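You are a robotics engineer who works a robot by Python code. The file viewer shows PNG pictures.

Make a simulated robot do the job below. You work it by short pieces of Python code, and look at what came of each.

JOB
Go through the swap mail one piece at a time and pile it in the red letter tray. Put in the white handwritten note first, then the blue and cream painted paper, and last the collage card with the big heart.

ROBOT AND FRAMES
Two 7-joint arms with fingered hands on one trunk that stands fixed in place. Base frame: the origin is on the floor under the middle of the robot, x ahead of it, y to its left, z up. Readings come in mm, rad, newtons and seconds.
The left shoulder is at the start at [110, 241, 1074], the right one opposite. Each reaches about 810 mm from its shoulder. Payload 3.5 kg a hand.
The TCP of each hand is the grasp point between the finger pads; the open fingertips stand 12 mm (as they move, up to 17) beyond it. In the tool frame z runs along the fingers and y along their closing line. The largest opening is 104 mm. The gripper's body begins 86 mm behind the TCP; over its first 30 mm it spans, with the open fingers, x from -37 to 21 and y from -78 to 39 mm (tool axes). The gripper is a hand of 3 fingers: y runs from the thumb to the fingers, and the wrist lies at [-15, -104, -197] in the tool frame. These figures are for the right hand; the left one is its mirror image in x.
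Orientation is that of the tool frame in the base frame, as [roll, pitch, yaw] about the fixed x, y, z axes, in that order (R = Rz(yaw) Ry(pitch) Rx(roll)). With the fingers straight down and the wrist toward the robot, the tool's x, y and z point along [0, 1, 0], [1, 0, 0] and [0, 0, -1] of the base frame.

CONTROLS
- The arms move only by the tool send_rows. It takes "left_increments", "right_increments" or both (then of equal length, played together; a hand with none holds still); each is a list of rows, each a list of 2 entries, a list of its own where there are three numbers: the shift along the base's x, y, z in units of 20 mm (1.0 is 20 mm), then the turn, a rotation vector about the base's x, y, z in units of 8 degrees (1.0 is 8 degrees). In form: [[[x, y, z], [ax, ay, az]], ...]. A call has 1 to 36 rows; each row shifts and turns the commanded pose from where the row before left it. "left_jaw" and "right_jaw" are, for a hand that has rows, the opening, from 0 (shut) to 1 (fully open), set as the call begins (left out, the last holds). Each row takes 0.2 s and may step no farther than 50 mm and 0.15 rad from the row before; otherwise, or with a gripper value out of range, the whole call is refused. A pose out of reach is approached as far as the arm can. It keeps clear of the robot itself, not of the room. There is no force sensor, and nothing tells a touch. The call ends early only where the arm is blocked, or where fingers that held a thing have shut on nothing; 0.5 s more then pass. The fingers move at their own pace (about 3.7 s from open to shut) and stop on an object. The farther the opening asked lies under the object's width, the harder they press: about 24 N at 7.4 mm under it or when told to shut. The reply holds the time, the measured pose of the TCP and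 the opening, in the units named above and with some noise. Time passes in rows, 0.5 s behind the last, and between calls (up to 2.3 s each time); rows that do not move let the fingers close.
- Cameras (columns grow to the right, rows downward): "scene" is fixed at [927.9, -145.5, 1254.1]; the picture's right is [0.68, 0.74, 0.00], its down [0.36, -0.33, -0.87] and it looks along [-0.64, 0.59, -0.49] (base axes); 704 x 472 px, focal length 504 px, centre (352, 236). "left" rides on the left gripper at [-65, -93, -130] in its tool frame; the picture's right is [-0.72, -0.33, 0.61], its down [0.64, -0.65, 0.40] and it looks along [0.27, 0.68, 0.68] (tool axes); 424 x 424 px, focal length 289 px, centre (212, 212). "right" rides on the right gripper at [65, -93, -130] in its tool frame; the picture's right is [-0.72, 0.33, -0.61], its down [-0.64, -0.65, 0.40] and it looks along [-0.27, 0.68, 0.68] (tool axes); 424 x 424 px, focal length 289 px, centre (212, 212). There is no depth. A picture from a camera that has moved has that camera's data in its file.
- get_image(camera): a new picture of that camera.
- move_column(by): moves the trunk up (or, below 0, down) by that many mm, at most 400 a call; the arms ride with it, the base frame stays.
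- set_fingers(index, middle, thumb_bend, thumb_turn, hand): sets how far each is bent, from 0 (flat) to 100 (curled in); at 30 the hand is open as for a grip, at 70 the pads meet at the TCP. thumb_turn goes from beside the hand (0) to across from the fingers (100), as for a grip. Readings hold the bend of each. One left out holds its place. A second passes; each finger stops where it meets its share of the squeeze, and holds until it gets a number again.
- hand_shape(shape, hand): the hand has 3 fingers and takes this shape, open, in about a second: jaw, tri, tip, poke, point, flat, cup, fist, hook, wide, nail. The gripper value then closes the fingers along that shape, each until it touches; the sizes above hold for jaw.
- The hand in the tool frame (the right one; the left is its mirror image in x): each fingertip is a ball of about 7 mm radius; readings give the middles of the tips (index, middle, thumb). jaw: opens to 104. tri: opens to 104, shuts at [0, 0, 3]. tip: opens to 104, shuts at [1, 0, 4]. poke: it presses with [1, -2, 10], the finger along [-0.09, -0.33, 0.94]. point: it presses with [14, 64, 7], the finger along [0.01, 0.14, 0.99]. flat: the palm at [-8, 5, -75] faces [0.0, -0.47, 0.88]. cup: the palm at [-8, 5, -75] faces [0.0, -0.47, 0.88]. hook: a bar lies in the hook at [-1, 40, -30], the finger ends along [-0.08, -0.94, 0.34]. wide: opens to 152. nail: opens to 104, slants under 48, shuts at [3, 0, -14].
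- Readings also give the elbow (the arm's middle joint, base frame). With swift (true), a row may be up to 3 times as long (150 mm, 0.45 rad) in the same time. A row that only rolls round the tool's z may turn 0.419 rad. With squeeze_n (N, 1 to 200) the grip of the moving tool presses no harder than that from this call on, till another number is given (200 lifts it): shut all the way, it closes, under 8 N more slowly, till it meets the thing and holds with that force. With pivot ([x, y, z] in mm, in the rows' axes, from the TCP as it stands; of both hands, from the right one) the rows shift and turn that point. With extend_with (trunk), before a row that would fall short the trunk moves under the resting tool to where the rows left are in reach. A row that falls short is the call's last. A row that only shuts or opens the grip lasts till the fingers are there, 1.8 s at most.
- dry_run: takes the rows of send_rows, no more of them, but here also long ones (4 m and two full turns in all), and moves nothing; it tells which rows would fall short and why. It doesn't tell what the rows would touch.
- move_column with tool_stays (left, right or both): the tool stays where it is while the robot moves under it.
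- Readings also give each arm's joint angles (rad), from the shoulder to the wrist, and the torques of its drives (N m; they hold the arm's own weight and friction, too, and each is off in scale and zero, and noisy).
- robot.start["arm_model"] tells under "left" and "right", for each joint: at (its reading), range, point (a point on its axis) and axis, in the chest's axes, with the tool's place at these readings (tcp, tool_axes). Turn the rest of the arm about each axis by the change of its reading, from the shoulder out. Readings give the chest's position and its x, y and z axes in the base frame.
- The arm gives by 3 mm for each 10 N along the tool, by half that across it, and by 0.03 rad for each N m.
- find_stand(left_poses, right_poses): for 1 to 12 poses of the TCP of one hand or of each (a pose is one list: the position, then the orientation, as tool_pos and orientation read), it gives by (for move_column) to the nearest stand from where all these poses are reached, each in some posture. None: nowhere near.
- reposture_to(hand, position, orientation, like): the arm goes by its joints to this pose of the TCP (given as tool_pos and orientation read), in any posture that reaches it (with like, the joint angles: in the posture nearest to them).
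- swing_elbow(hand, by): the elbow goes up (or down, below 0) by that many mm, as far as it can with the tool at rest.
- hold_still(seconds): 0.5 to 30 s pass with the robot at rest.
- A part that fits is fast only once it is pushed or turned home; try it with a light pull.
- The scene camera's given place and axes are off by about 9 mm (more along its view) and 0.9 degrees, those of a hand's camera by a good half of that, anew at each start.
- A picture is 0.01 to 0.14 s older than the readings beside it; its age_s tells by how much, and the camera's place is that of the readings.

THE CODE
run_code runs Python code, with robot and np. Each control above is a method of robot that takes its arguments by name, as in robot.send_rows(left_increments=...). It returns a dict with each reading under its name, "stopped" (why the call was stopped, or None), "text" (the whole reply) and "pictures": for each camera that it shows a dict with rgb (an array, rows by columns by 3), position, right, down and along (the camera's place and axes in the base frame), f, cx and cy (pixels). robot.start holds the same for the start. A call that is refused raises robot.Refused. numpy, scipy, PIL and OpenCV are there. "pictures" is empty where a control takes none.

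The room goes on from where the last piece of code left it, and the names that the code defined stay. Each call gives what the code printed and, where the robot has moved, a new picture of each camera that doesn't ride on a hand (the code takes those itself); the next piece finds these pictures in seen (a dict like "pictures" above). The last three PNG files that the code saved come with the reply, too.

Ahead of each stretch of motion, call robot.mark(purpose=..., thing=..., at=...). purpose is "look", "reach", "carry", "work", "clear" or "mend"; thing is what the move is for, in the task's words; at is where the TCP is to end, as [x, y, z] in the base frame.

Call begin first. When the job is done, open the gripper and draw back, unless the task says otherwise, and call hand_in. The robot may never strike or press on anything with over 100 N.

Request:
begin()

```text
The code runs in /workdir/runs/start0.
t: 0.0
left_tool_pos: [331.8, 450.2, 1059.5]
left_orientation: [3.14, 0.001, 1.57]
left_opening: 103.9
left_shape: jaw
left_bend: [30.0, 30.0, 30.0, 97.0]
left_fingertips: [[-6.1, 57.4, 3.5], [9.9, 59.3, 3.8], [-0.4, -59.2, 1.4]]
left_joint angles: [0.061, 1.285, 1.267, 2.206, 1.66, -2.011, 0.401]
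left_joint torques: [3.62, 9.96, 2.27, -0.1, -0.12, 0.58, 0.05]
left_elbow: [107.7, 540.1, 1015.0]
right_tool_pos: [466.2, 71.1, 1083.1]
right_orientation: [3.14, 0.0, 1.57]
right_opening: 103.5
right_shape: jaw
right_bend: [30.0, 30.0, 30.0, 97.0]
right_fingertips: [[5.7, 58.6, 3.1], [-10.5, 59.4, 4.2], [0.4, -58.4, 2.0]]
right_joint angles: [2.243, 0.0, -1.293, 1.63, -1.791, 1.854, -1.576]
right_joint torques: [12.52, 2.4, 5.85, -1.92, -0.56, -0.03, 0.02]
right_elbow: [380.3, -210.8, 1203.4]
trunk travel left (down, up): [-173.0, 581.0]
chest position: [89.6, 0.1, 1080.0]
chest axes: [[0.9681, 0.0004, -0.2507], [-0.0004, 1.0, 0.0], [0.2507, 0.0001, 0.9681]]
at 0 s; pictures: scene
```

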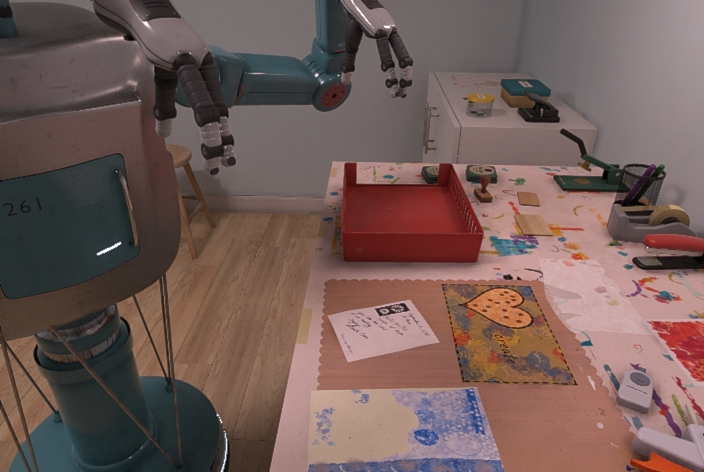

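```python
from PIL import Image
import json
print({k:(v if k not in('pictures','text') else None) for k,v in robot.start.items()})
P={}
for c in ['scene','left','right']:
    r=robot.get_image(camera=c)
    p=r['pictures'][c]; P[c]=p
    print(c,{k:v for k,v in p.items() if k!='rgb'})
    im=Image.fromarray(p['rgb']); im=im.resize((im.width*2,im.height*2),Image.LANCZOS); im.save(f'{c}0.png')
```

```text
{'stopped': None, 'text': None, 't': 0.0, 'left_tool_pos': [331.8, 450.2, 1059.5], 'left_orientation': [3.14, 0.001, 1.57], 'left_opening': 103.9, 'left_shape': 'jaw', 'left_bend': [30.0, 30.0, 30.0, 97.0], 'left_fingertips': [[-6.1, 57.4, 3.5], [9.9, 59.3, 3.8], [-0.4, -59.2, 1.4]], 'left_joint angles': [0.061, 1.285, 1.267, 2.206, 1.66, -2.011, 0.401], 'left_joint torques': [3.62, 9.96, 2.27, -0.1, -0.12, 0.58, 0.05], 'left_elbow': [107.7, 540.1, 1015.0], 'right_tool_pos': [466.2, 71.1, 1083.1], 'right_orientation': [3.14, 0.0, 1.57], 'right_opening': 103.5, 'right_shape': 'jaw', 'right_bend': [30.0, 30.0, 30.0, 97.0], 'right_fingertips': [[5.7, 58.6, 3.1], [-10.5, 59.4, 4.2], [0.4, -58.4, 2.0]], 'right_joint angles': [2.243, 0.0, -1.293, 1.63, -1.791, 1.854, -1.576], 'right_joint torques': [12.52, 2.4, 5.85, -1.92, -0.56, -0.03, 0.02], 'right_elbow': [380.3, -210.8, 1203.4], 'trunk travel left (down, up)': [-173.0, 581.0], 'chest position': [89.6, 0.1, 1080.0], 'chest axes': [[0.9681, 0.0004, -0.2507], [-0.0004, 1.0, 0.0], [0.2507, 0.0001, 0.9681]], 'pictures': None, 'arm_model': {'left': {'at': [0.06109, 1.28509, 1.26641, 2.20662, 1.65928, -2.0101, 0.4009], 'range': [[-1.15192, 2.96706], [-0.40143, 2.56563], [-2.56563, 2.56563], [0.03491, 2.51327], [-2.86234, 2.86234], [-2.00713, 2.00713], [-3.00197, 3.00197]], 'point': [[20.0, 173.5, 0.0], [20.0, 240.5, 0.0], [21.6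, 327.3, -25.5], [32.2, 537.6, -58.1], [53.2, 532.9, 33.0], [88.3, 466.0, 206.6], [131.4, 466.0, 172.4]], 'axis': [[0.0, -1.0, 0.0], [0.9981, 0.0, 0.0611], [-0.0172, -0.9594, 0.2814], [0.9698, -0.0845, -0.2286], [-0.1854, 0.3533, -0.9169], [-0.2433, -0.9206, -0.3055], [-0.7828, 0.0004, 0.6222]], 'slides': [False, False, False, False, False, False, False], 'tcp': [238.9, 450.8, 41.8], 'tool_axes': [[0.0005, 1.0, 0.0], [0.9681, -0.0005, 0.2508], [0.2508, -0.0001, -0.9681]]}, 'right': {'at': [2.24292, 0.0, -1.29294, 1.62979, -1.79018, 1.85441, -1.57533], 'range': [[-1.15192, 2.96706], [-0.40143, 2.56563], [-2.56563, 2.56563], [0.03491, 2.51327], [-2.86234, 2.86234], [-2.00713, 2.00713], [-3.00197, 3.00197]], 'point': [[20.0, -173.5, 0.0], [20.0, -240.5, 0.0], [90.8, -240.5, 56.3], [251.1, -212.9, 193.9], [254.0, -125.8, 228.0], [213.0, 56.0, 261.6], [256.0, 56.0, 227.4]], 'axis': [[0.0, -1.0, 0.0], [0.6226, 0.0, -0.7826], [0.7826, -0.0001, 0.6226], [-0.5987, -0.2743, 0.7525], [-0.2167, 0.96, 0.1776], [-0.6223, 0.0044, -0.7828], [0.7828, 0.0003, -0.6223]], 'slides': [False, False, False, False, False, False, False], 'tcp': [363.5, 71.1, 96.8], 'tool_axes': [[-0.0004, 1.0, 0.0], [0.9681, 0.0003, 0.2507], [0.2507, 0.0001, -0.9681]]}}}
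scene {'position': array([ 927.9, -145.5, 1254.1]), 'right': array([0.6757, 0.7371, 0.    ]), 'down': array([ 0.3624, -0.3322, -0.8708]), 'along': array([-0.6419,  0.5884, -0.4916]), 'f': 503.6, 'cx': 352.0, 'cy': 236.0, 'age_s': 0.109}
left {'position': array([ 238.7,  386.1, 1189.5]), 'right': array([-0.3271, -0.7186, -0.6136]), 'down': array([-0.6522,  0.6416, -0.4037]), 'along': array([ 0.6838,  0.2681, -0.6786]), 'f': 288.9, 'cx': 212.0, 'cy': 212.0, 'age_s': 0.102}
right {'position': array([ 375.7,  136.7, 1210.1]), 'right': array([ 0.3266, -0.7189,  0.6137]), 'down': array([-0.6523, -0.6413, -0.4039]), 'along': array([ 0.6839, -0.2684, -0.6784]), 'f': 288.9, 'cx': 212.0, 'cy': 212.0, 'age_s': 0.122}
at 0 s; pictures: scene0.png, left0.png, right0.png
```

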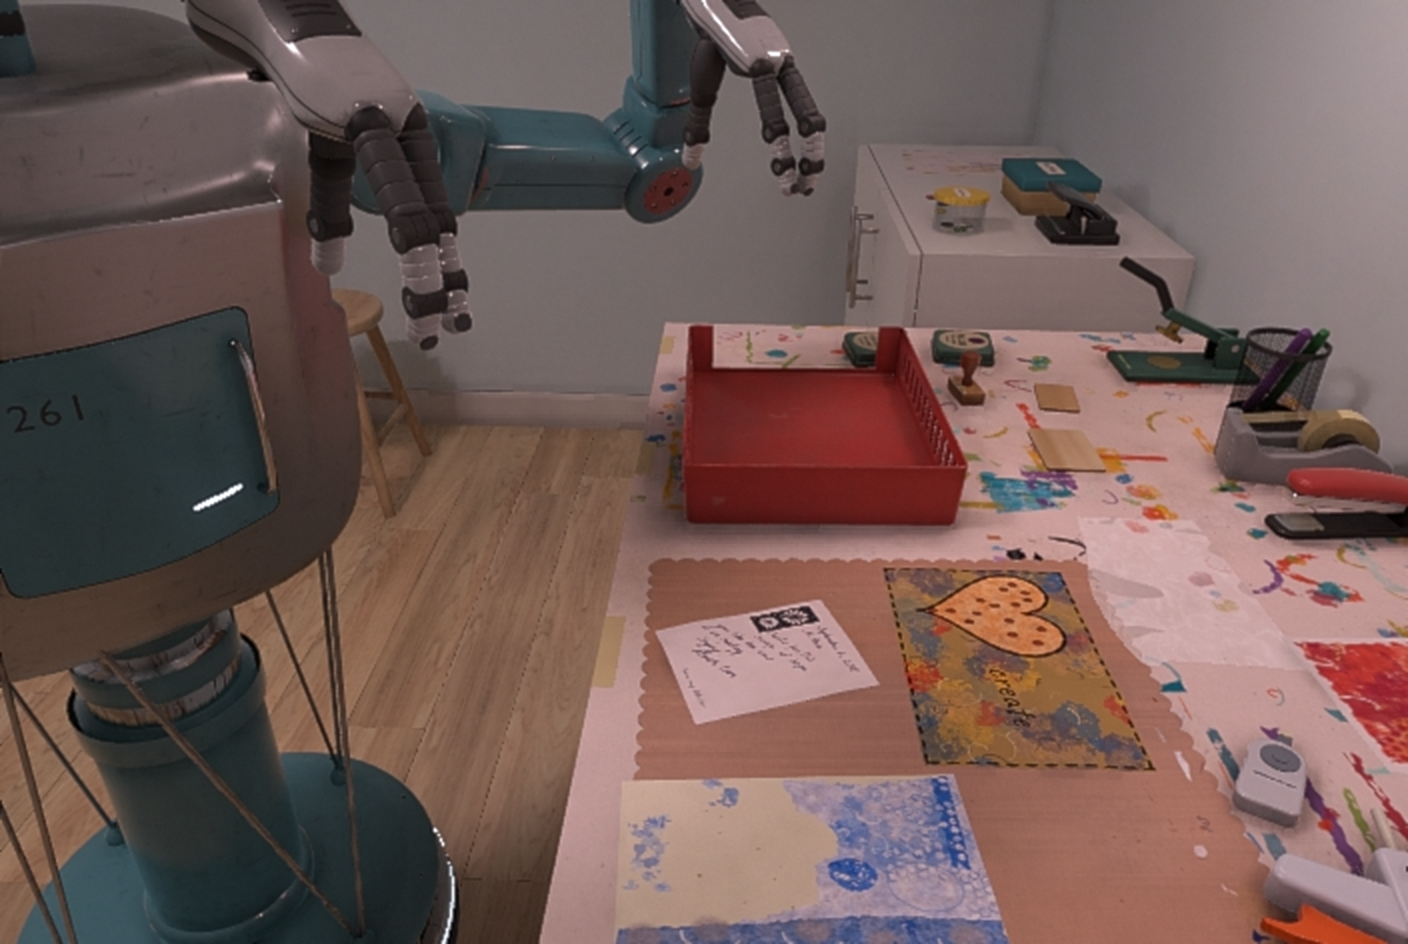

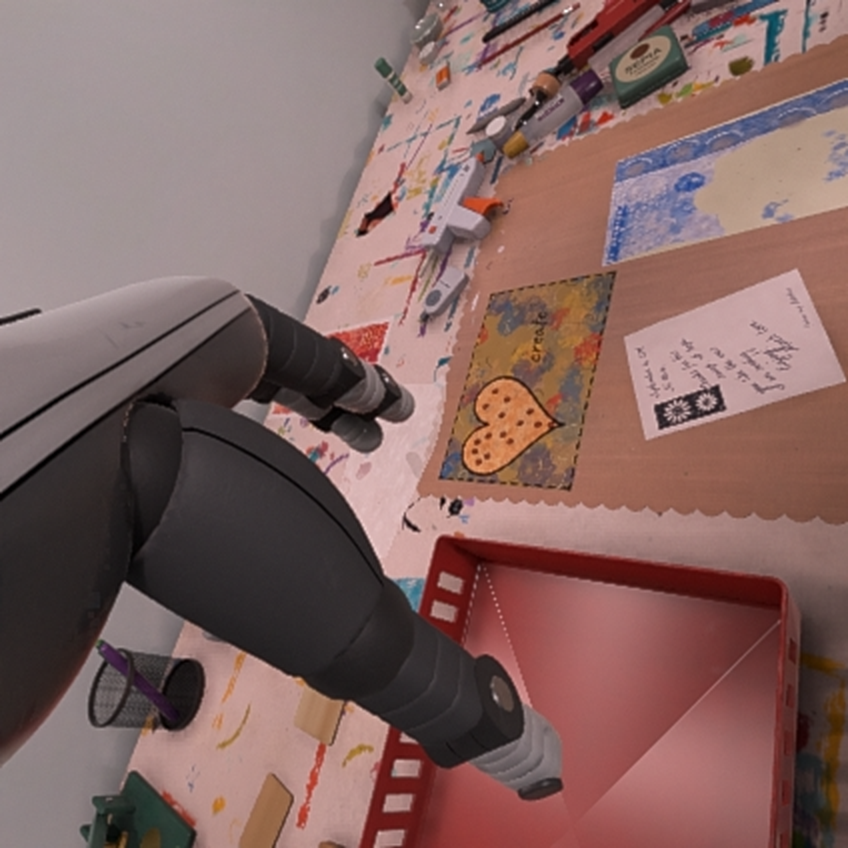

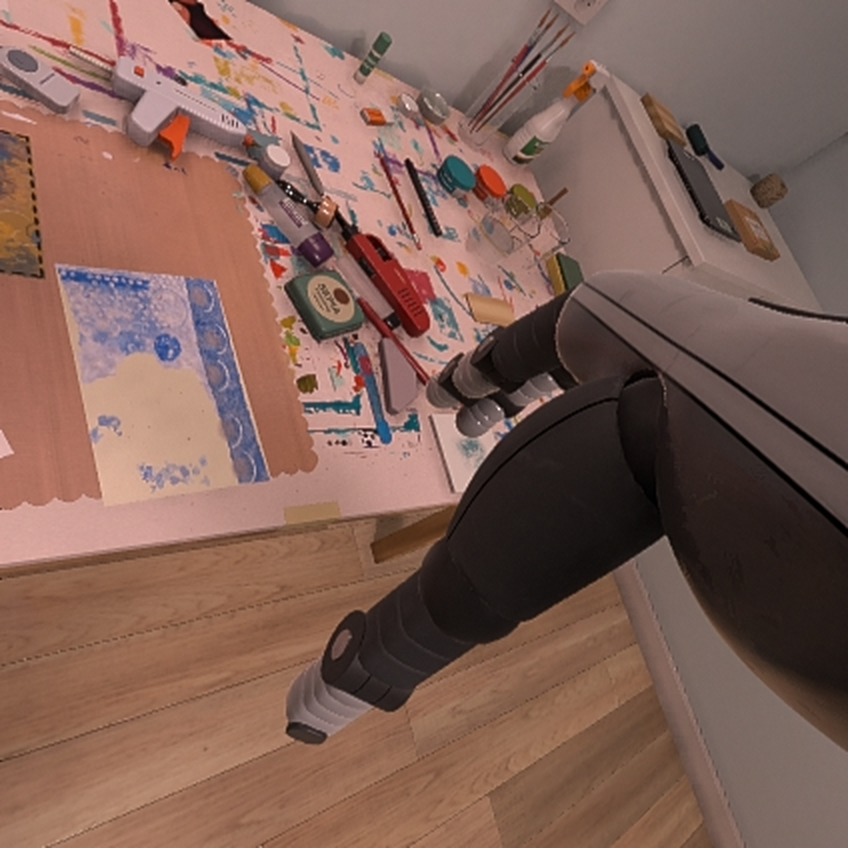

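```python
from PIL import ImageDraw
def crop(p,box,s,name,step=20):
    im=Image.fromarray(p['rgb']).crop(box); im=im.resize((im.width*s,im.height*s),Image.BICUBIC)
    d=ImageDraw.Draw(im)
    for x in range((box[0]//step+1)*step,box[2],step):
        X=(x-box[0])*s; d.line([(X,0),(X,8)],fill='yellow'); d.text((X+2,8),str(x),fill='yellow')
    for y in range((box[1]//step+1)*step,box[3],step):
        Y=(y-box[1])*s; d.line([(0,Y),(8,Y)],fill='yellow'); d.text((10,Y-4),str(y),fill='yellow')
    im.save(name)
crop(P['scene'],(260,262,610,472),4,'a.png')
crop(P['left'],(200,20,424,320),4,'b.png')
crop(P['right'],(0,40,250,310),4,'c.png')
```

```text
at 0 s; pictures: a.png, b.png, c.png
```

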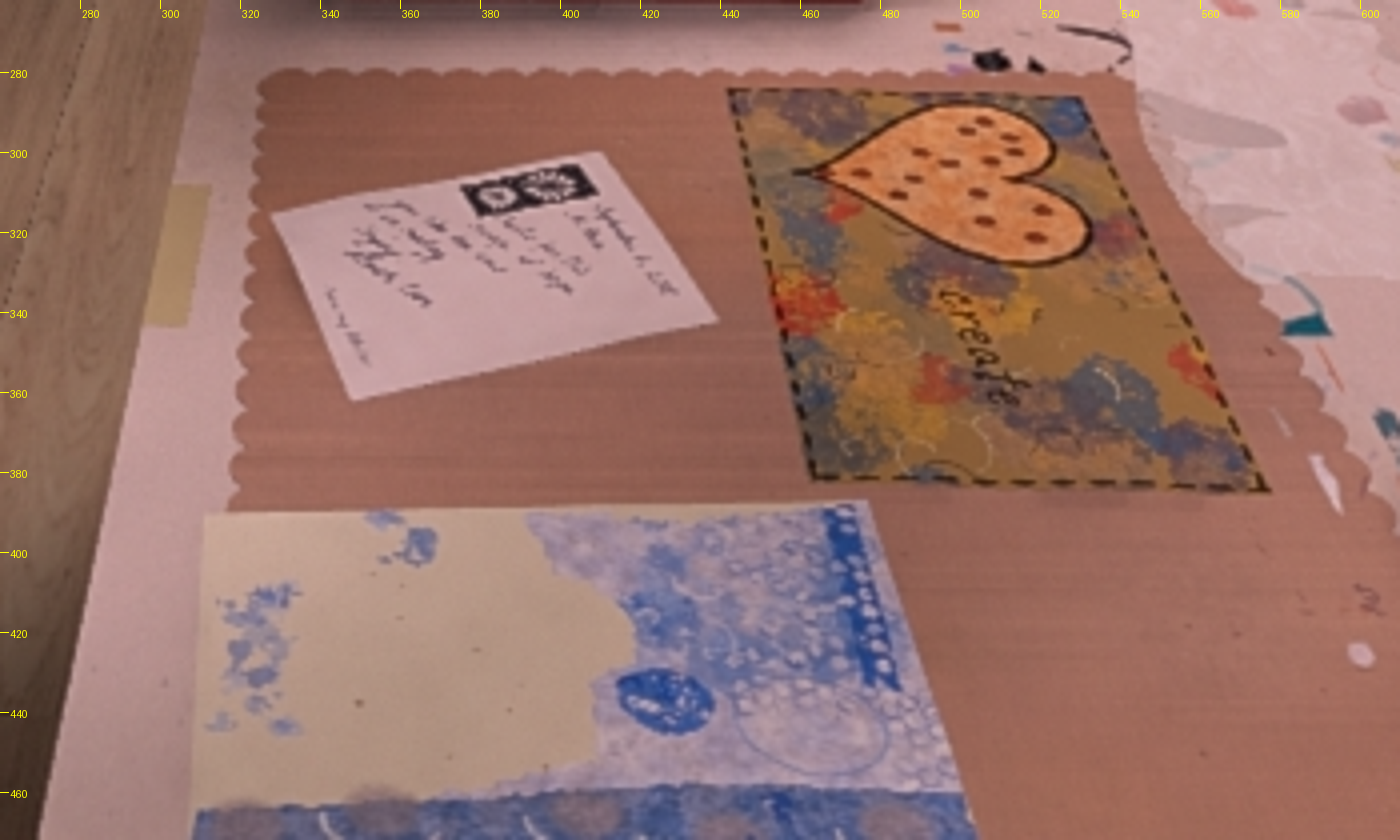

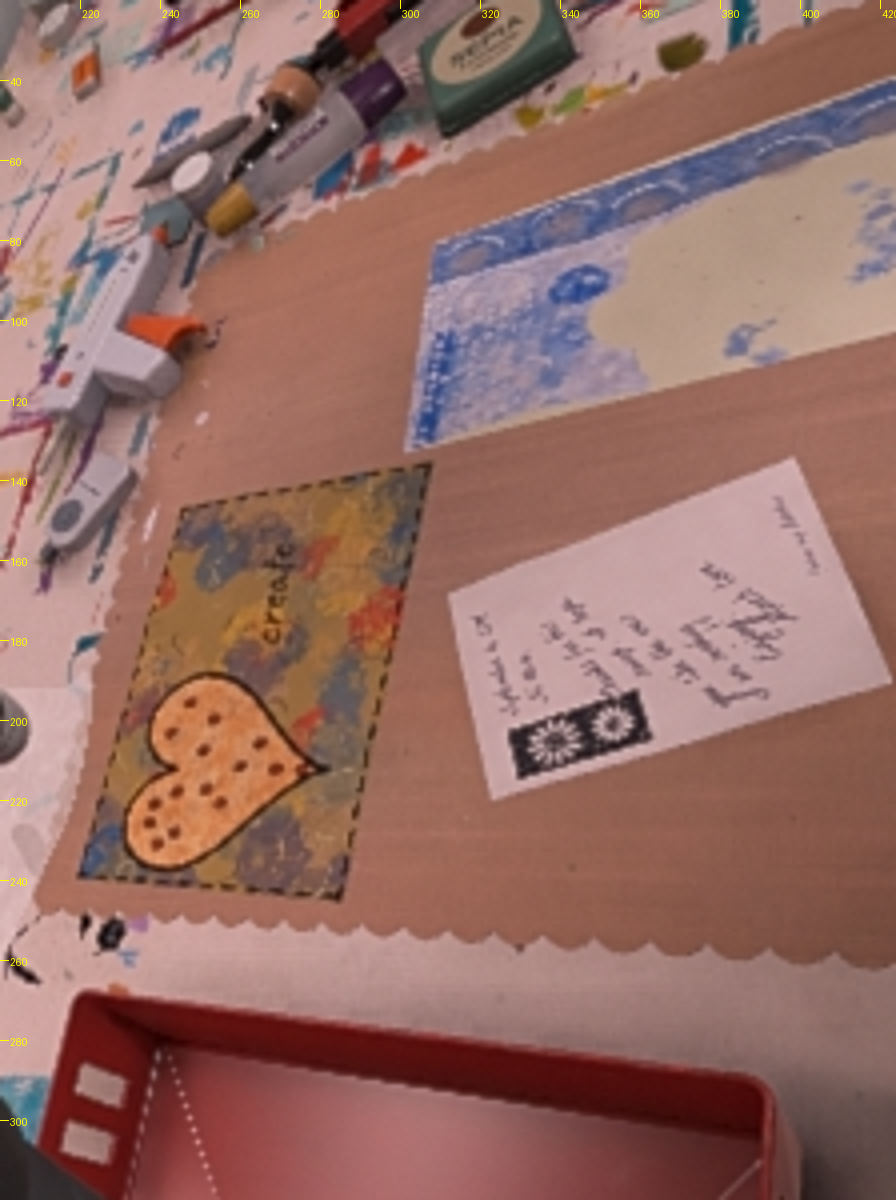

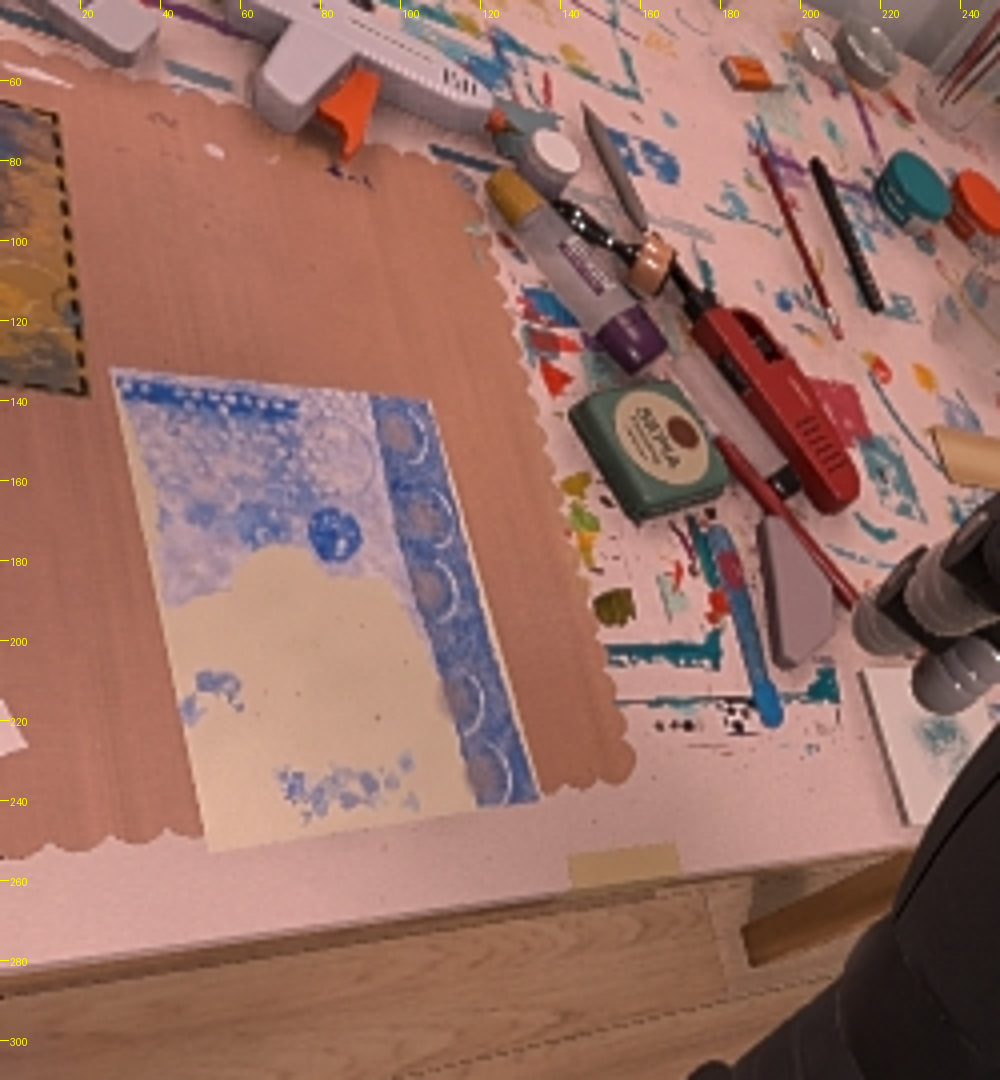

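```python
def ray(p,u,v):
    d=np.array(p['along'])+np.array(p['right'])*(u-p['cx'])/p['f']+np.array(p['down'])*(v-p['cy'])/p['f']
    return np.array(p['position'],float),d/np.linalg.norm(d)
def tri(obs):
    A=np.zeros((3,3));b=np.zeros(3);rs=[]
    for p,u,v in obs:
        o,d=ray(p,u,v);M=np.eye(3)-np.outer(d,d);A+=M;b+=M@o;rs.append((o,M))
    x=np.linalg.solve(A,b)
    return x,[round(float(np.linalg.norm(M@(x-o))),1) for o,M in rs]
def onz(p,u,v,z):
    o,d=ray(p,u,v);return o+d*(z-o[2])/d[2]
def proj(p,X):
    d=np.array(X,float)-p['position'];z=d@p['along']
    return np.stack([p['cx']+p['f']*(d@p['right'])/z,p['cy']+p['f']*(d@p['down'])/z],-1)
S=lambda x,y:('scene',260+x/4,262+y/4)
L=lambda x,y:('left',200+x/4,20+y/4)
Rr=lambda x,y:('right',x/4,40+y/4)
pts={'n1':[S(271,214),L(893,683)],'n2':[S(600,151),L(492,801)],'n3':[S(719,321),L(448,594)],'n4':[S(353,401),L(795,457),Rr(28,746)],
'c1':[S(726,87),L(342,901)],'c2':[S(1082,96),L(77,879)],'c3':[S(1272,492),L(181,507),Rr(57,111)],'c4':[S(811,481),L(434,461),Rr(89,396)],
'b1':[S(205,515),Rr(209,853)],'b2':[S(867,500),L(404,452),Rr(110,367)],'b3':[L(434,241),Rr(431,399)],
'dot':[S(1361,655),L(202,418),Rr(214,151)],'blue':[S(665,702),L(580,284),Rr(334,534)],'sp':[S(359,703),L(798,218),Rr(378,717)],'blk':[S(991,61),L(111,934)],'htip':[S(797,172),L(326,769)]}
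for k,o in pts.items():
    x,e=tri([(P[c],u,v) for c,u,v in o]);print(k,x.round(1),e)
```

```text
n1 [434.  260.4 748.4] [4.2, 4.2]
n2 [493.3 388.5 748.4] [3.2, 3.2]
n3 [592.7 343.  747.2] [2.7, 2.7]
n4 [537.1 216.  750.7] [7.9, 4.0, 9.3]
c1 [499.3 463.4 748.8] [2.8, 2.8]
c2 [606.8 572.6 747.5] [1.6, 1.6]
c3 [773.1 412.4 749.2] [3.7, 2.4, 5.2]
c4 [666.5 304.  749.4] [5.5, 3.0, 7.1]
b1 [545.1 144.4 754.4] [9.1, 9.1]
b2 [684.3 309.9 749.7] [4.9, 2.7, 6.2]
b3 [788.4 221.5 752.9] [3.7, 3.7]
dot [822.3 370.4 746.9] [3.5, 1.6, 4.5]
blue [690.5 201.  748.6] [6.5, 2.0, 7.9]
sp [630.9 134.  749.3] [8.3, 2.4, 9.2]
blk [565.1 568.2 747.5] [2.4, 2.4]
htip [558.2 435.2 749.8] [2.4, 2.4]
at 0 s; pictures: none, as the robot has not moved
```

```python
import cv2
from scipy.spatial.transform import Rotation as Ro
from scipy.optimize import least_squares
def adj(p,x):
    q=dict(p);M=np.stack([p['right'],p['down'],p['along']],1)
    q['position']=np.array(p['position'])+M@x[:3]
    M2=M@Ro.from_rotvec(x[3:6]).as_matrix()
    q['right'],q['down'],q['along']=M2.T
    return q
names=list(pts);X0=np.array([tri([(P[c],u,v) for c,u,v in pts[k]])[0] for k in names])
ci={'scene':0,'left':1,'right':2}
sig=np.array([[5,5,8,.009,.009,.009],[3,3,4,.005,.005,.005],[3,3,4,.005,.005,.005]])
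def res(x):
    C=x[:18].reshape(3,6);z=x[18];XY=x[19:].reshape(-1,2);Q={c:adj(P[c],C[i]) for c,i in ci.items()}
    r=[(C/sig).ravel()]
    for k,xy in zip(names,XY):
        for c,u,v in pts[k]: r.append((proj(Q[c],[*xy,z])-[u,v])/0.4)
    return np.concatenate(r)
s=least_squares(res,np.r_[np.zeros(18),750,X0[:,:2].ravel()],x_scale='jac')
CAL=s.x[:18].reshape(3,6);print(CAL.round(4),s.x[18],s.cost, np.sqrt(np.diag(np.linalg.inv(s.jac.T@s.jac)))[18:22])
for k,xy in zip(names,s.x[19:].reshape(-1,2)):print(k,xy.round(1))
Q={c:adj(P[c],CAL[i]) for c,i in ci.items()}
ZT=s.x[18]
e1=onz(Q['right'],0,40+970/4,ZT);e2=onz(Q['right'],910/4,40+843/4,ZT);e3=onz(Q['scene'],260+40/4,262+838/4,ZT);e4=onz(Q['scene'],260+203/4,262,ZT);e5=onz(Q['scene'],332.5,161.5,ZT)
print(e1,e2,e3,e4,e5)
E=np.array([e1,e2,e3,e4,e5])[:,:2];m=E.mean(0);d=np.linalg.svd(E-m)[2][0];print(d,np.degrees(np.arctan2(d[1],d[0])),(E-m)@[-d[1],d[0]])
```

```text
[[ 6.5946e+00  5.4514e+00  1.0933e+01  8.0000e-04  8.7000e-03 -5.2000e-03]
 [-1.7498e+00 -1.3706e+00  5.0475e+00  9.0000e-04 -3.0000e-03 -2.0000e-04]
 [ 2.4087e+00  3.9883e+00 -7.5934e+00 -1.5000e-03  1.6000e-03 -1.4000e-03]] 746.1988524007293 15.877450756666885 [4.74935228 2.6285263  2.42544338 2.94934396]
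n1 [443.2 266.1]
n2 [502.5 393.5]
n3 [601.2 347.6]
n4 [541.6 219.8]
c1 [508.6 468.6]
c2 [615.6 577.3]
c3 [778.3 416.6]
c4 [671.7 307.8]
b1 [547.5 149.4]
b2 [689.6 313.7]
b3 [796.5 221.7]
dot [827.  373.3]
blue [695.5 204. ]
sp [635.4 137. ]
blk [573.9 572.9]
htip [567.2 440.5]
[477.40769779 172.41690141 746.1988524 ] [ 780.24633666 -130.64453924  746.1988524 ] [608.57708309  42.28570811 746.1988524 ] [302.81420873 344.57831477 746.1988524 ] [-57.40874683 709.1397564  746.1988524 ]
[-0.70666284  0.70755044] 134.9640395567611 [-0.00794179 -0.11929568 -0.85801947  1.86568494 -0.880428  ]
at 0 s; pictures: none, as the robot has not moved
```

```python
U=np.array([1,1,0])/2**.5;V=np.array([-1,1,0])/2**.5;Z=np.array([0,0,1.])
def B(u,v,z):return U*u+V*v+Z*z
def T(X):X=np.array(X,float);return np.array([X@U,X@V,X@Z])
def ortho(p,z,ur=(400,950),vr=(-650,520),s=1.2,name=None,grid=50):
    vs=np.arange(vr[1],vr[0],-1/s);us=np.arange(ur[1],ur[0],-1/s)
    VV,UU=np.meshgrid(vs,us);X=UU[...,None]*U+VV[...,None]*V+Z*z
    uv=proj(p,X).astype(np.float32)-0.5
    uv[((X-p['position'])@p['along'])<0]=-10
    im=Image.fromarray(cv2.remap(p['rgb'],uv[...,0],uv[...,1],cv2.INTER_CUBIC));d=ImageDraw.Draw(im)
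    for v in range(int(np.ceil(vr[0]/grid))*grid,vr[1],grid):
        x=(vr[1]-v)*s;d.line([(x,0),(x,8)],fill='yellow');d.text((x+2,8),str(v),fill='yellow')
        for u in range(int(np.ceil(ur[0]/grid))*grid,ur[1],grid):
            y=(ur[1]-u)*s;d.ellipse([x-1,y-1,x+1,y+1],fill='lime')
    for u in range(int(np.ceil(ur[0]/grid))*grid,ur[1],grid):
        y=(ur[1]-u)*s;d.line([(0,y),(8,y)],fill='yellow');d.text((10,y-4),str(u),fill='yellow')
    if name: im.save(name)
    return im
for c,n in zip(Q,'abc'):ortho(Q[c],ZT,name=n+'.png')
for k,xy in zip(names,s.x[19:].reshape(-1,2)):print(k,T([*xy,0]).round(1))
```

```text
n1 [ 501.6 -125.3    0. ]
n2 [633.6 -77.1   0. ]
n3 [ 670.9 -179.4    0. ]
n4 [ 538.4 -227.6    0. ]
c1 [690.9 -28.3   0. ]
c2 [843.5 -27.1   0. ]
c3 [ 844.9 -255.7    0. ]
c4 [ 692.6 -257.3    0. ]
b1 [ 492.7 -281.5    0. ]
b2 [ 709.5 -265.8    0. ]
b3 [ 720.  -406.4    0. ]
dot [ 848.7 -320.8    0. ]
blue [ 636.  -347.5    0. ]
sp [ 546.2 -352.4    0. ]
blk [ 8.109e+02 -7.000e-01  0.000e+00]
htip [712.6 -89.6   0. ]
at 0 s; pictures: a.png, b.png, c.png
```

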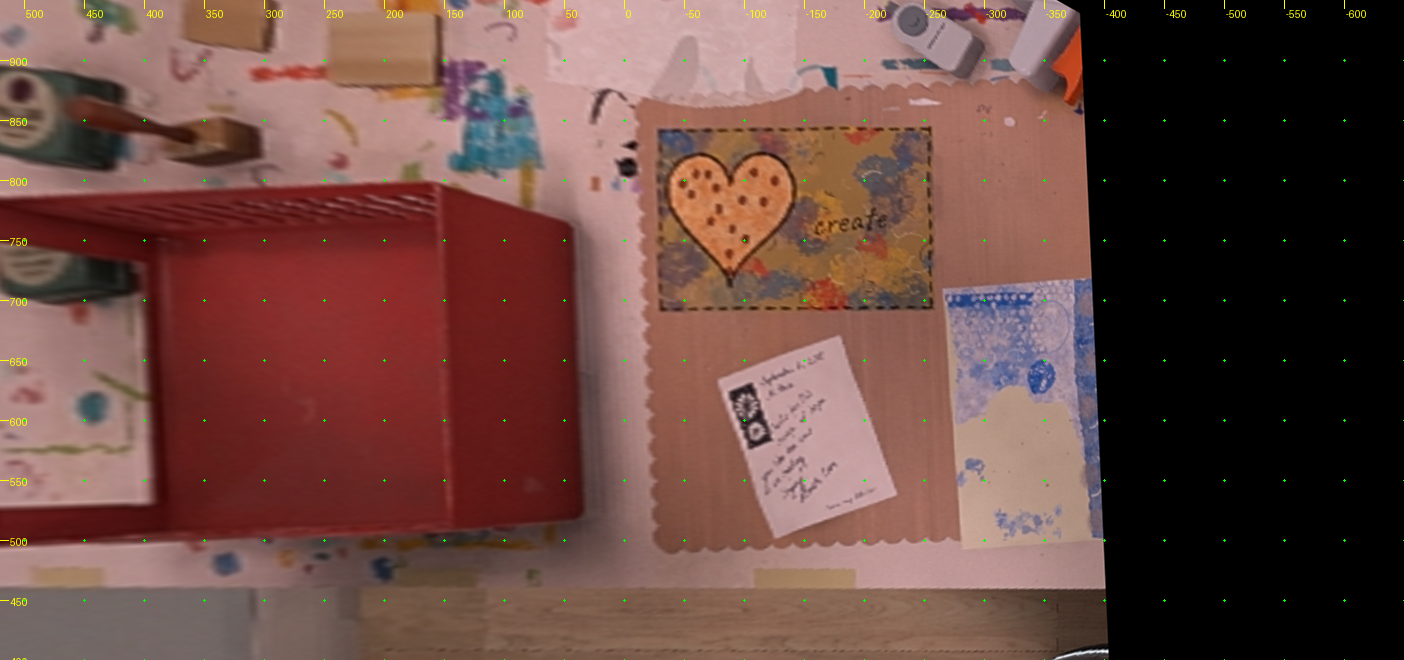

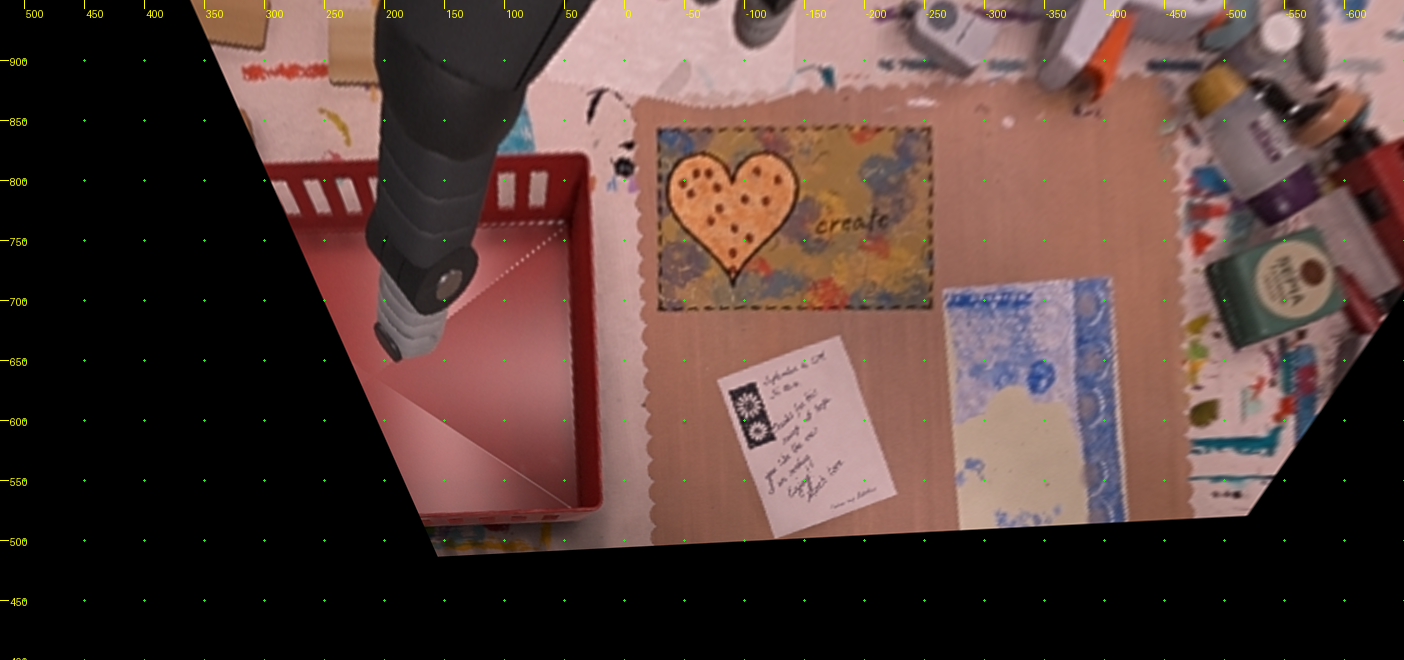

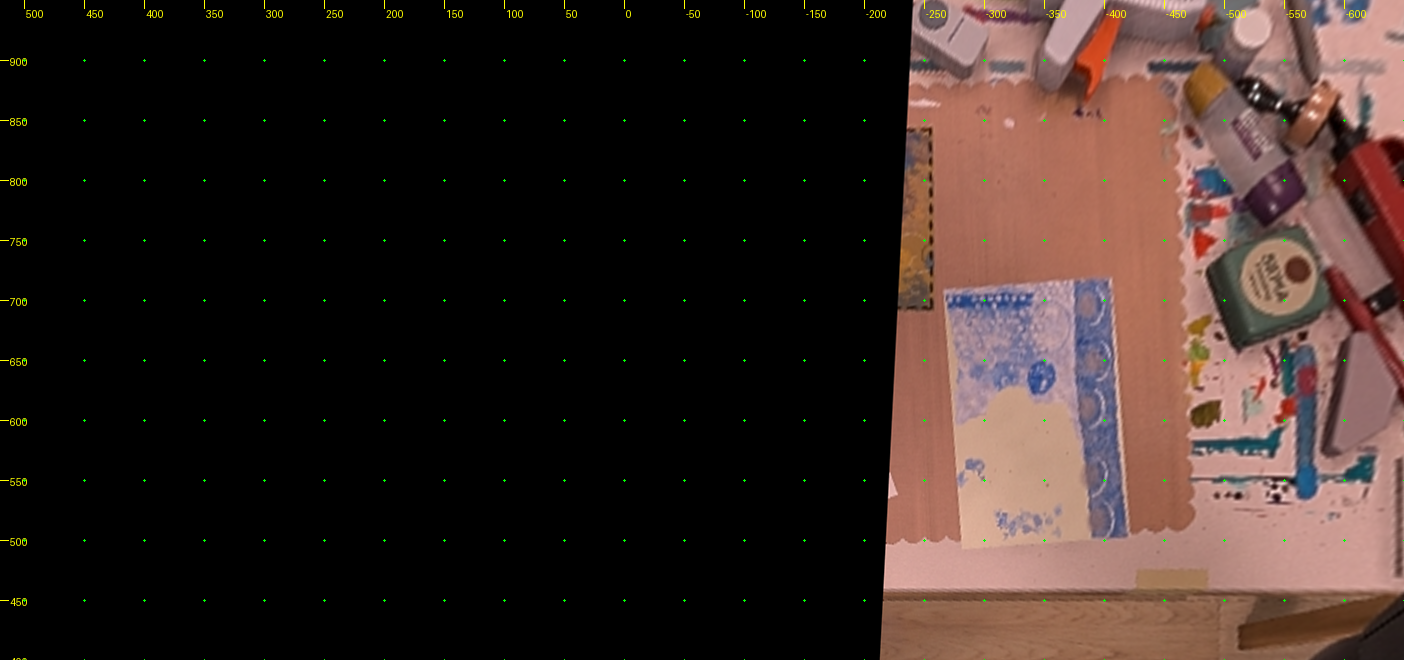

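```python
def avgimg(c,n=6):
    ps=[robot.get_image(camera=c)['pictures'][c] for _ in range(n)]
    p=dict(ps[-1]);p['rgb']=np.mean([q['rgb'] for q in ps],0).round().astype(np.uint8)
    for k in('position','right','down','along'):p[k]=np.mean([q[k] for q in ps],0)
    return p
P={c:avgimg(c) for c in P}
crop(P['scene'],(320,145,510,280),7,'a.png',10)
crop(P['scene'],(80,0,430,190),4,'b.png')
crop(P['left'],(170,250,424,424),5,'c.png')
r=robot.get_image(camera='scene');print(r.keys());print(r['text'])
print([m for m in dir(robot) if not m.startswith('_')])
```

```text
dict_keys(['stopped', 'text', 'taken', 'pictures'])
taken
['Refused', 'start']
at 0 s; pictures: a.png, b.png, c.png
```

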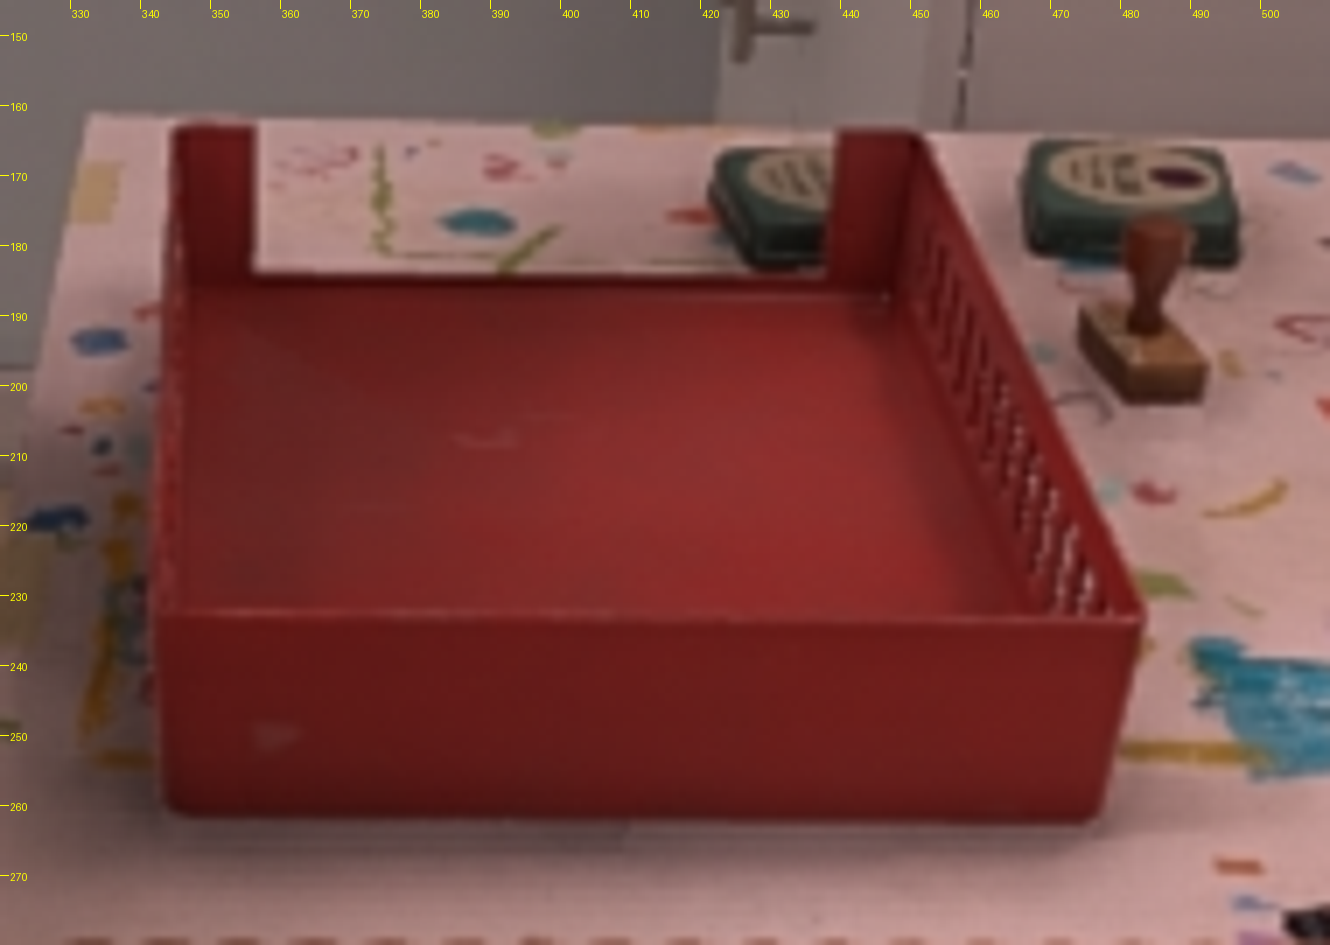

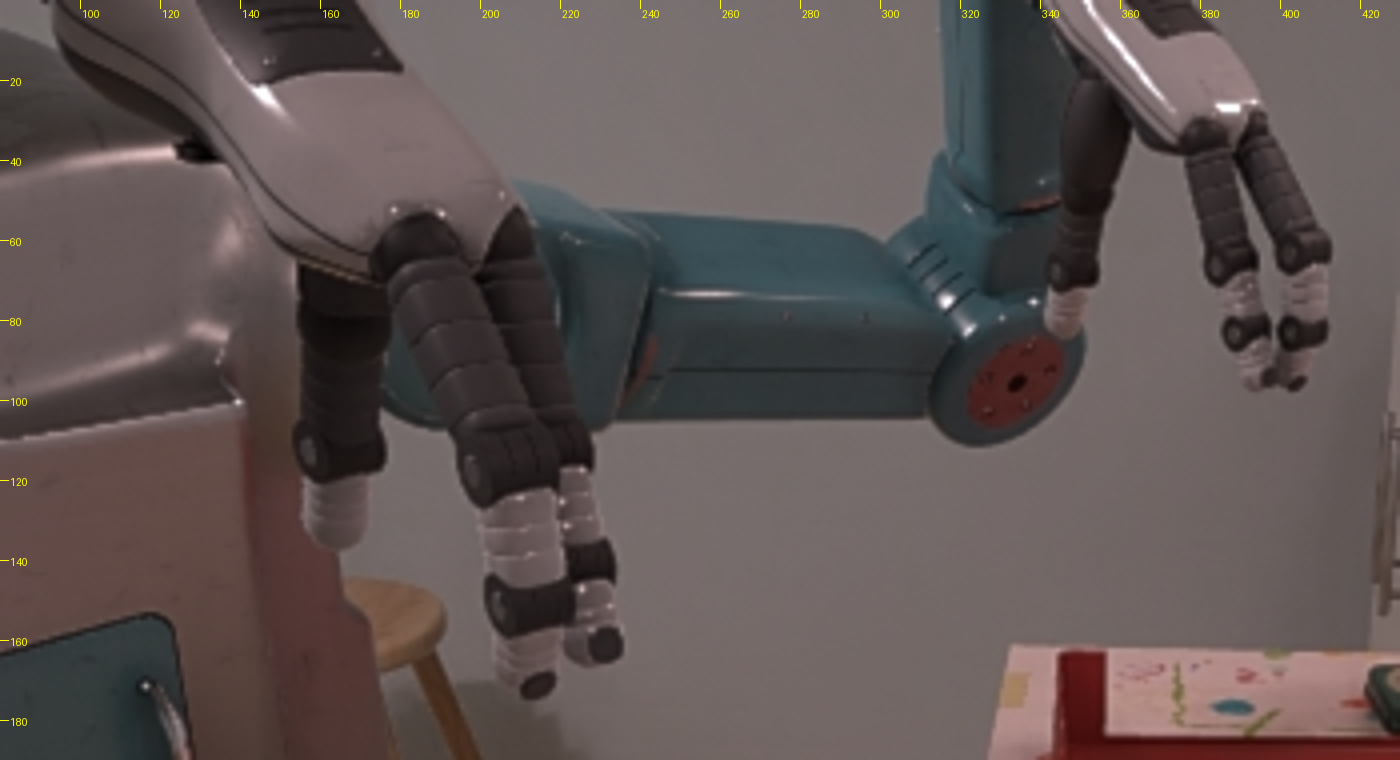

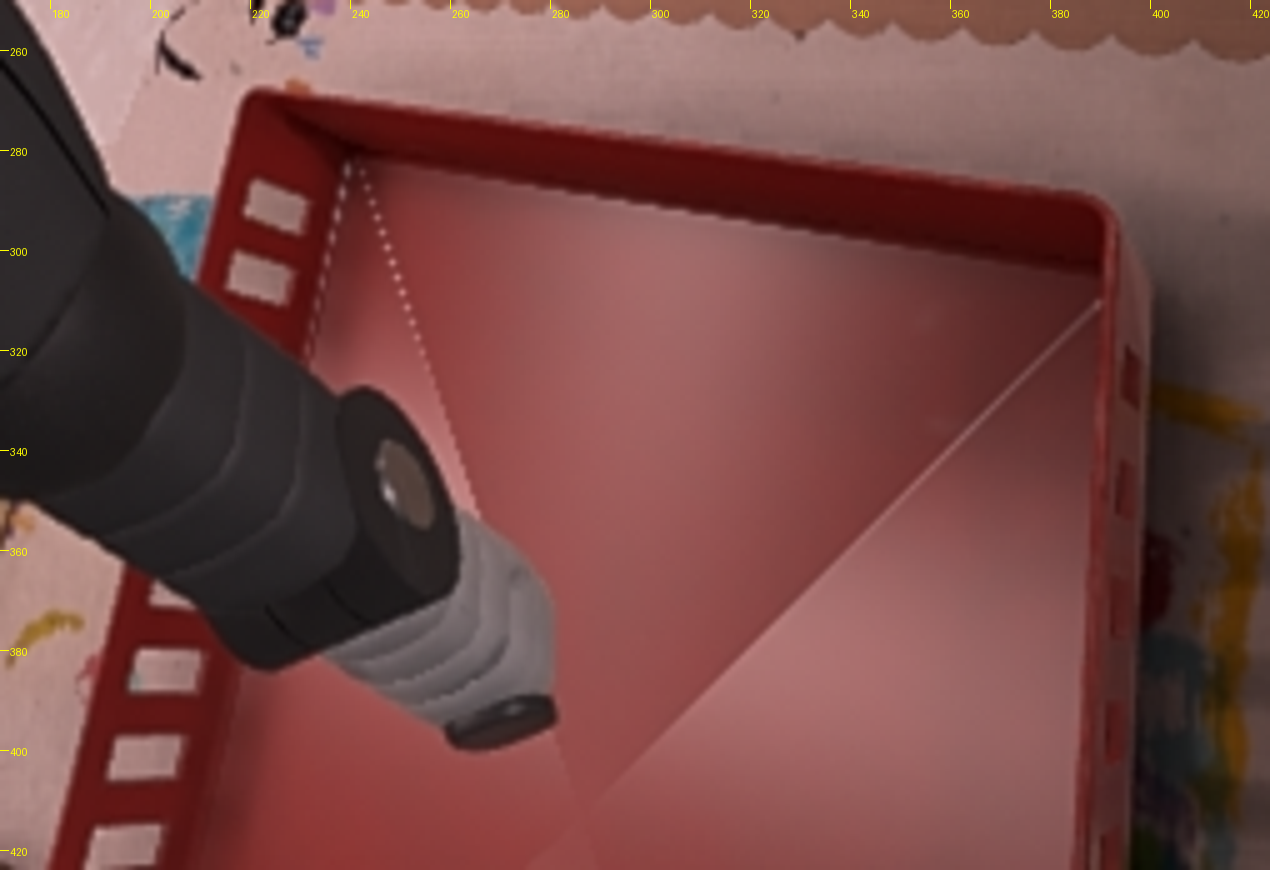

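```python
st=robot.start
def Rof(r,h):return Ro.from_euler('xyz',r[h+'_orientation']).as_matrix()
def tips(r,h):return np.array(r[h+'_tool_pos'])+np.array(r[h+'_fingertips'])@Rof(r,h).T
Q={c:adj(P[c],CAL[i]) for c,i in ci.items()}
for h in('right','left'):print(h,((proj(Q['scene'],tips(st,h))-[80,0])*4).round(),((proj(P['scene'],tips(st,h))-[80,0])*4).round())
a=lambda x,y:(320+x/7,145+y/7);c_=lambda x,y:(170+x/5,250+y/5)
x,e=tri([(Q['scene'],*a(1141,618)),(Q['left'],*c_(251,92))]);print(T(x),e)
x,e=tri([(Q['scene'],*a(156,610)),(Q['left'],*c_(1104,203))]);print(T(x),e)
for q in[(165,815),(1100,822),(188,287),(893,294)]:print(T(onz(Q['scene'],*a(*q),ZT+1)))
for q in[(173,126),(920,131),(156,610),(1141,618)]:print(T(onz(Q['scene'],*a(*q),ZT+66)))
for q in[(350,150),(1103,274)]:print(T(onz(Q['left'],*c_(*q),ZT+3)))
AM=st['arm_model']
def fk(q,h='left',r=None,dz=0):
    r=r or st;m=AM[h];Rm=np.eye(3);t=np.zeros(3);pp=[]
    for i in range(7):
        p=np.array(m['point'][i]);pp.append(Rm@p+t)
        Ri=Ro.from_rotvec(np.array(m['axis'][i])/np.linalg.norm(m['axis'][i])*(q[i]-m['at'][i])).as_matrix()
        t=t+Rm@(p-Ri@p);Rm=Rm@Ri
    C=np.array(r['chest axes']).T;c=np.array(r['chest position'])+[0,0,dz]
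    return C@(Rm@m['tcp']+t)+c,C@Rm@np.array(m['tool_axes']).T,np.array(pp)@C.T+c
print(fk(st['left_joint angles']))
def RB(head,th,roll=0):
    h,t=np.radians([head,th]);f=np.array([np.cos(h),np.sin(h),0])
    z=f*np.cos(t)-Z*np.sin(t);y=-f*np.sin(t)-Z*np.cos(t)
    return np.stack([np.cross(y,z),y,z],1)@Ro.from_euler('z',roll,degrees=True).as_matrix()
```

```text
right [[571. 622.]
 [510. 644.]
 [326. 507.]] [[628. 654.]
 [569. 677.]
 [383. 539.]]
left [[1239.  368.]
 [1271.  363.]
 [1049.  311.]] [[1268.  386.]
 [1299.  381.]
 [1079.  330.]]
[766.51143645  41.60862395 809.23938991] [0.2, 0.2]
[516.31448219  31.62606501 809.76028645] [0.4, 0.4]
[518.12558548  33.08535461 747.1988524 ]
[764.50065612  42.56052304 747.1988524 ]
[507.87955112 376.96048898 747.1988524 ]
[753.41171006 385.3099545  747.1988524 ]
[503.27366538 362.52030454 812.1988524 ]
[754.34090854 373.30236756 812.1988524 ]
[516.12881702  27.03821465 812.1988524 ]
[765.28048774  36.42162999 812.1988524 ]
[764.173085    46.26228939 749.1988524 ]
[526.74811081  38.42747747 749.1988524 ]
(array([ 330.95570441,  451.08079924, 1060.59197586]), array([[-6.95946682e-05,  1.00009322e+00, -5.61968866e-04],
       [ 9.99999887e-01,  6.55075413e-05, -7.73898260e-04],
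       [-8.02702339e-04, -5.62060407e-04, -1.00009272e+00]]), array([[ 108.8926    ,  173.608     , 1074.986     ],
       [ 108.8658    ,  240.608     , 1074.986     ],
       [ 103.98343967,  327.40378862, 1049.89109796],
       [ 105.96669251,  537.70320025, 1015.6627186 ],
       [ 149.10445698,  533.09093033, 1098.6130264 ],
       [ 226.59679359,  466.35468437, 1257.94876361],
       [ 259.71902625,  466.34382985, 1214.01274303]]))
at 0 s; pictures: none, as the robot has not moved
```

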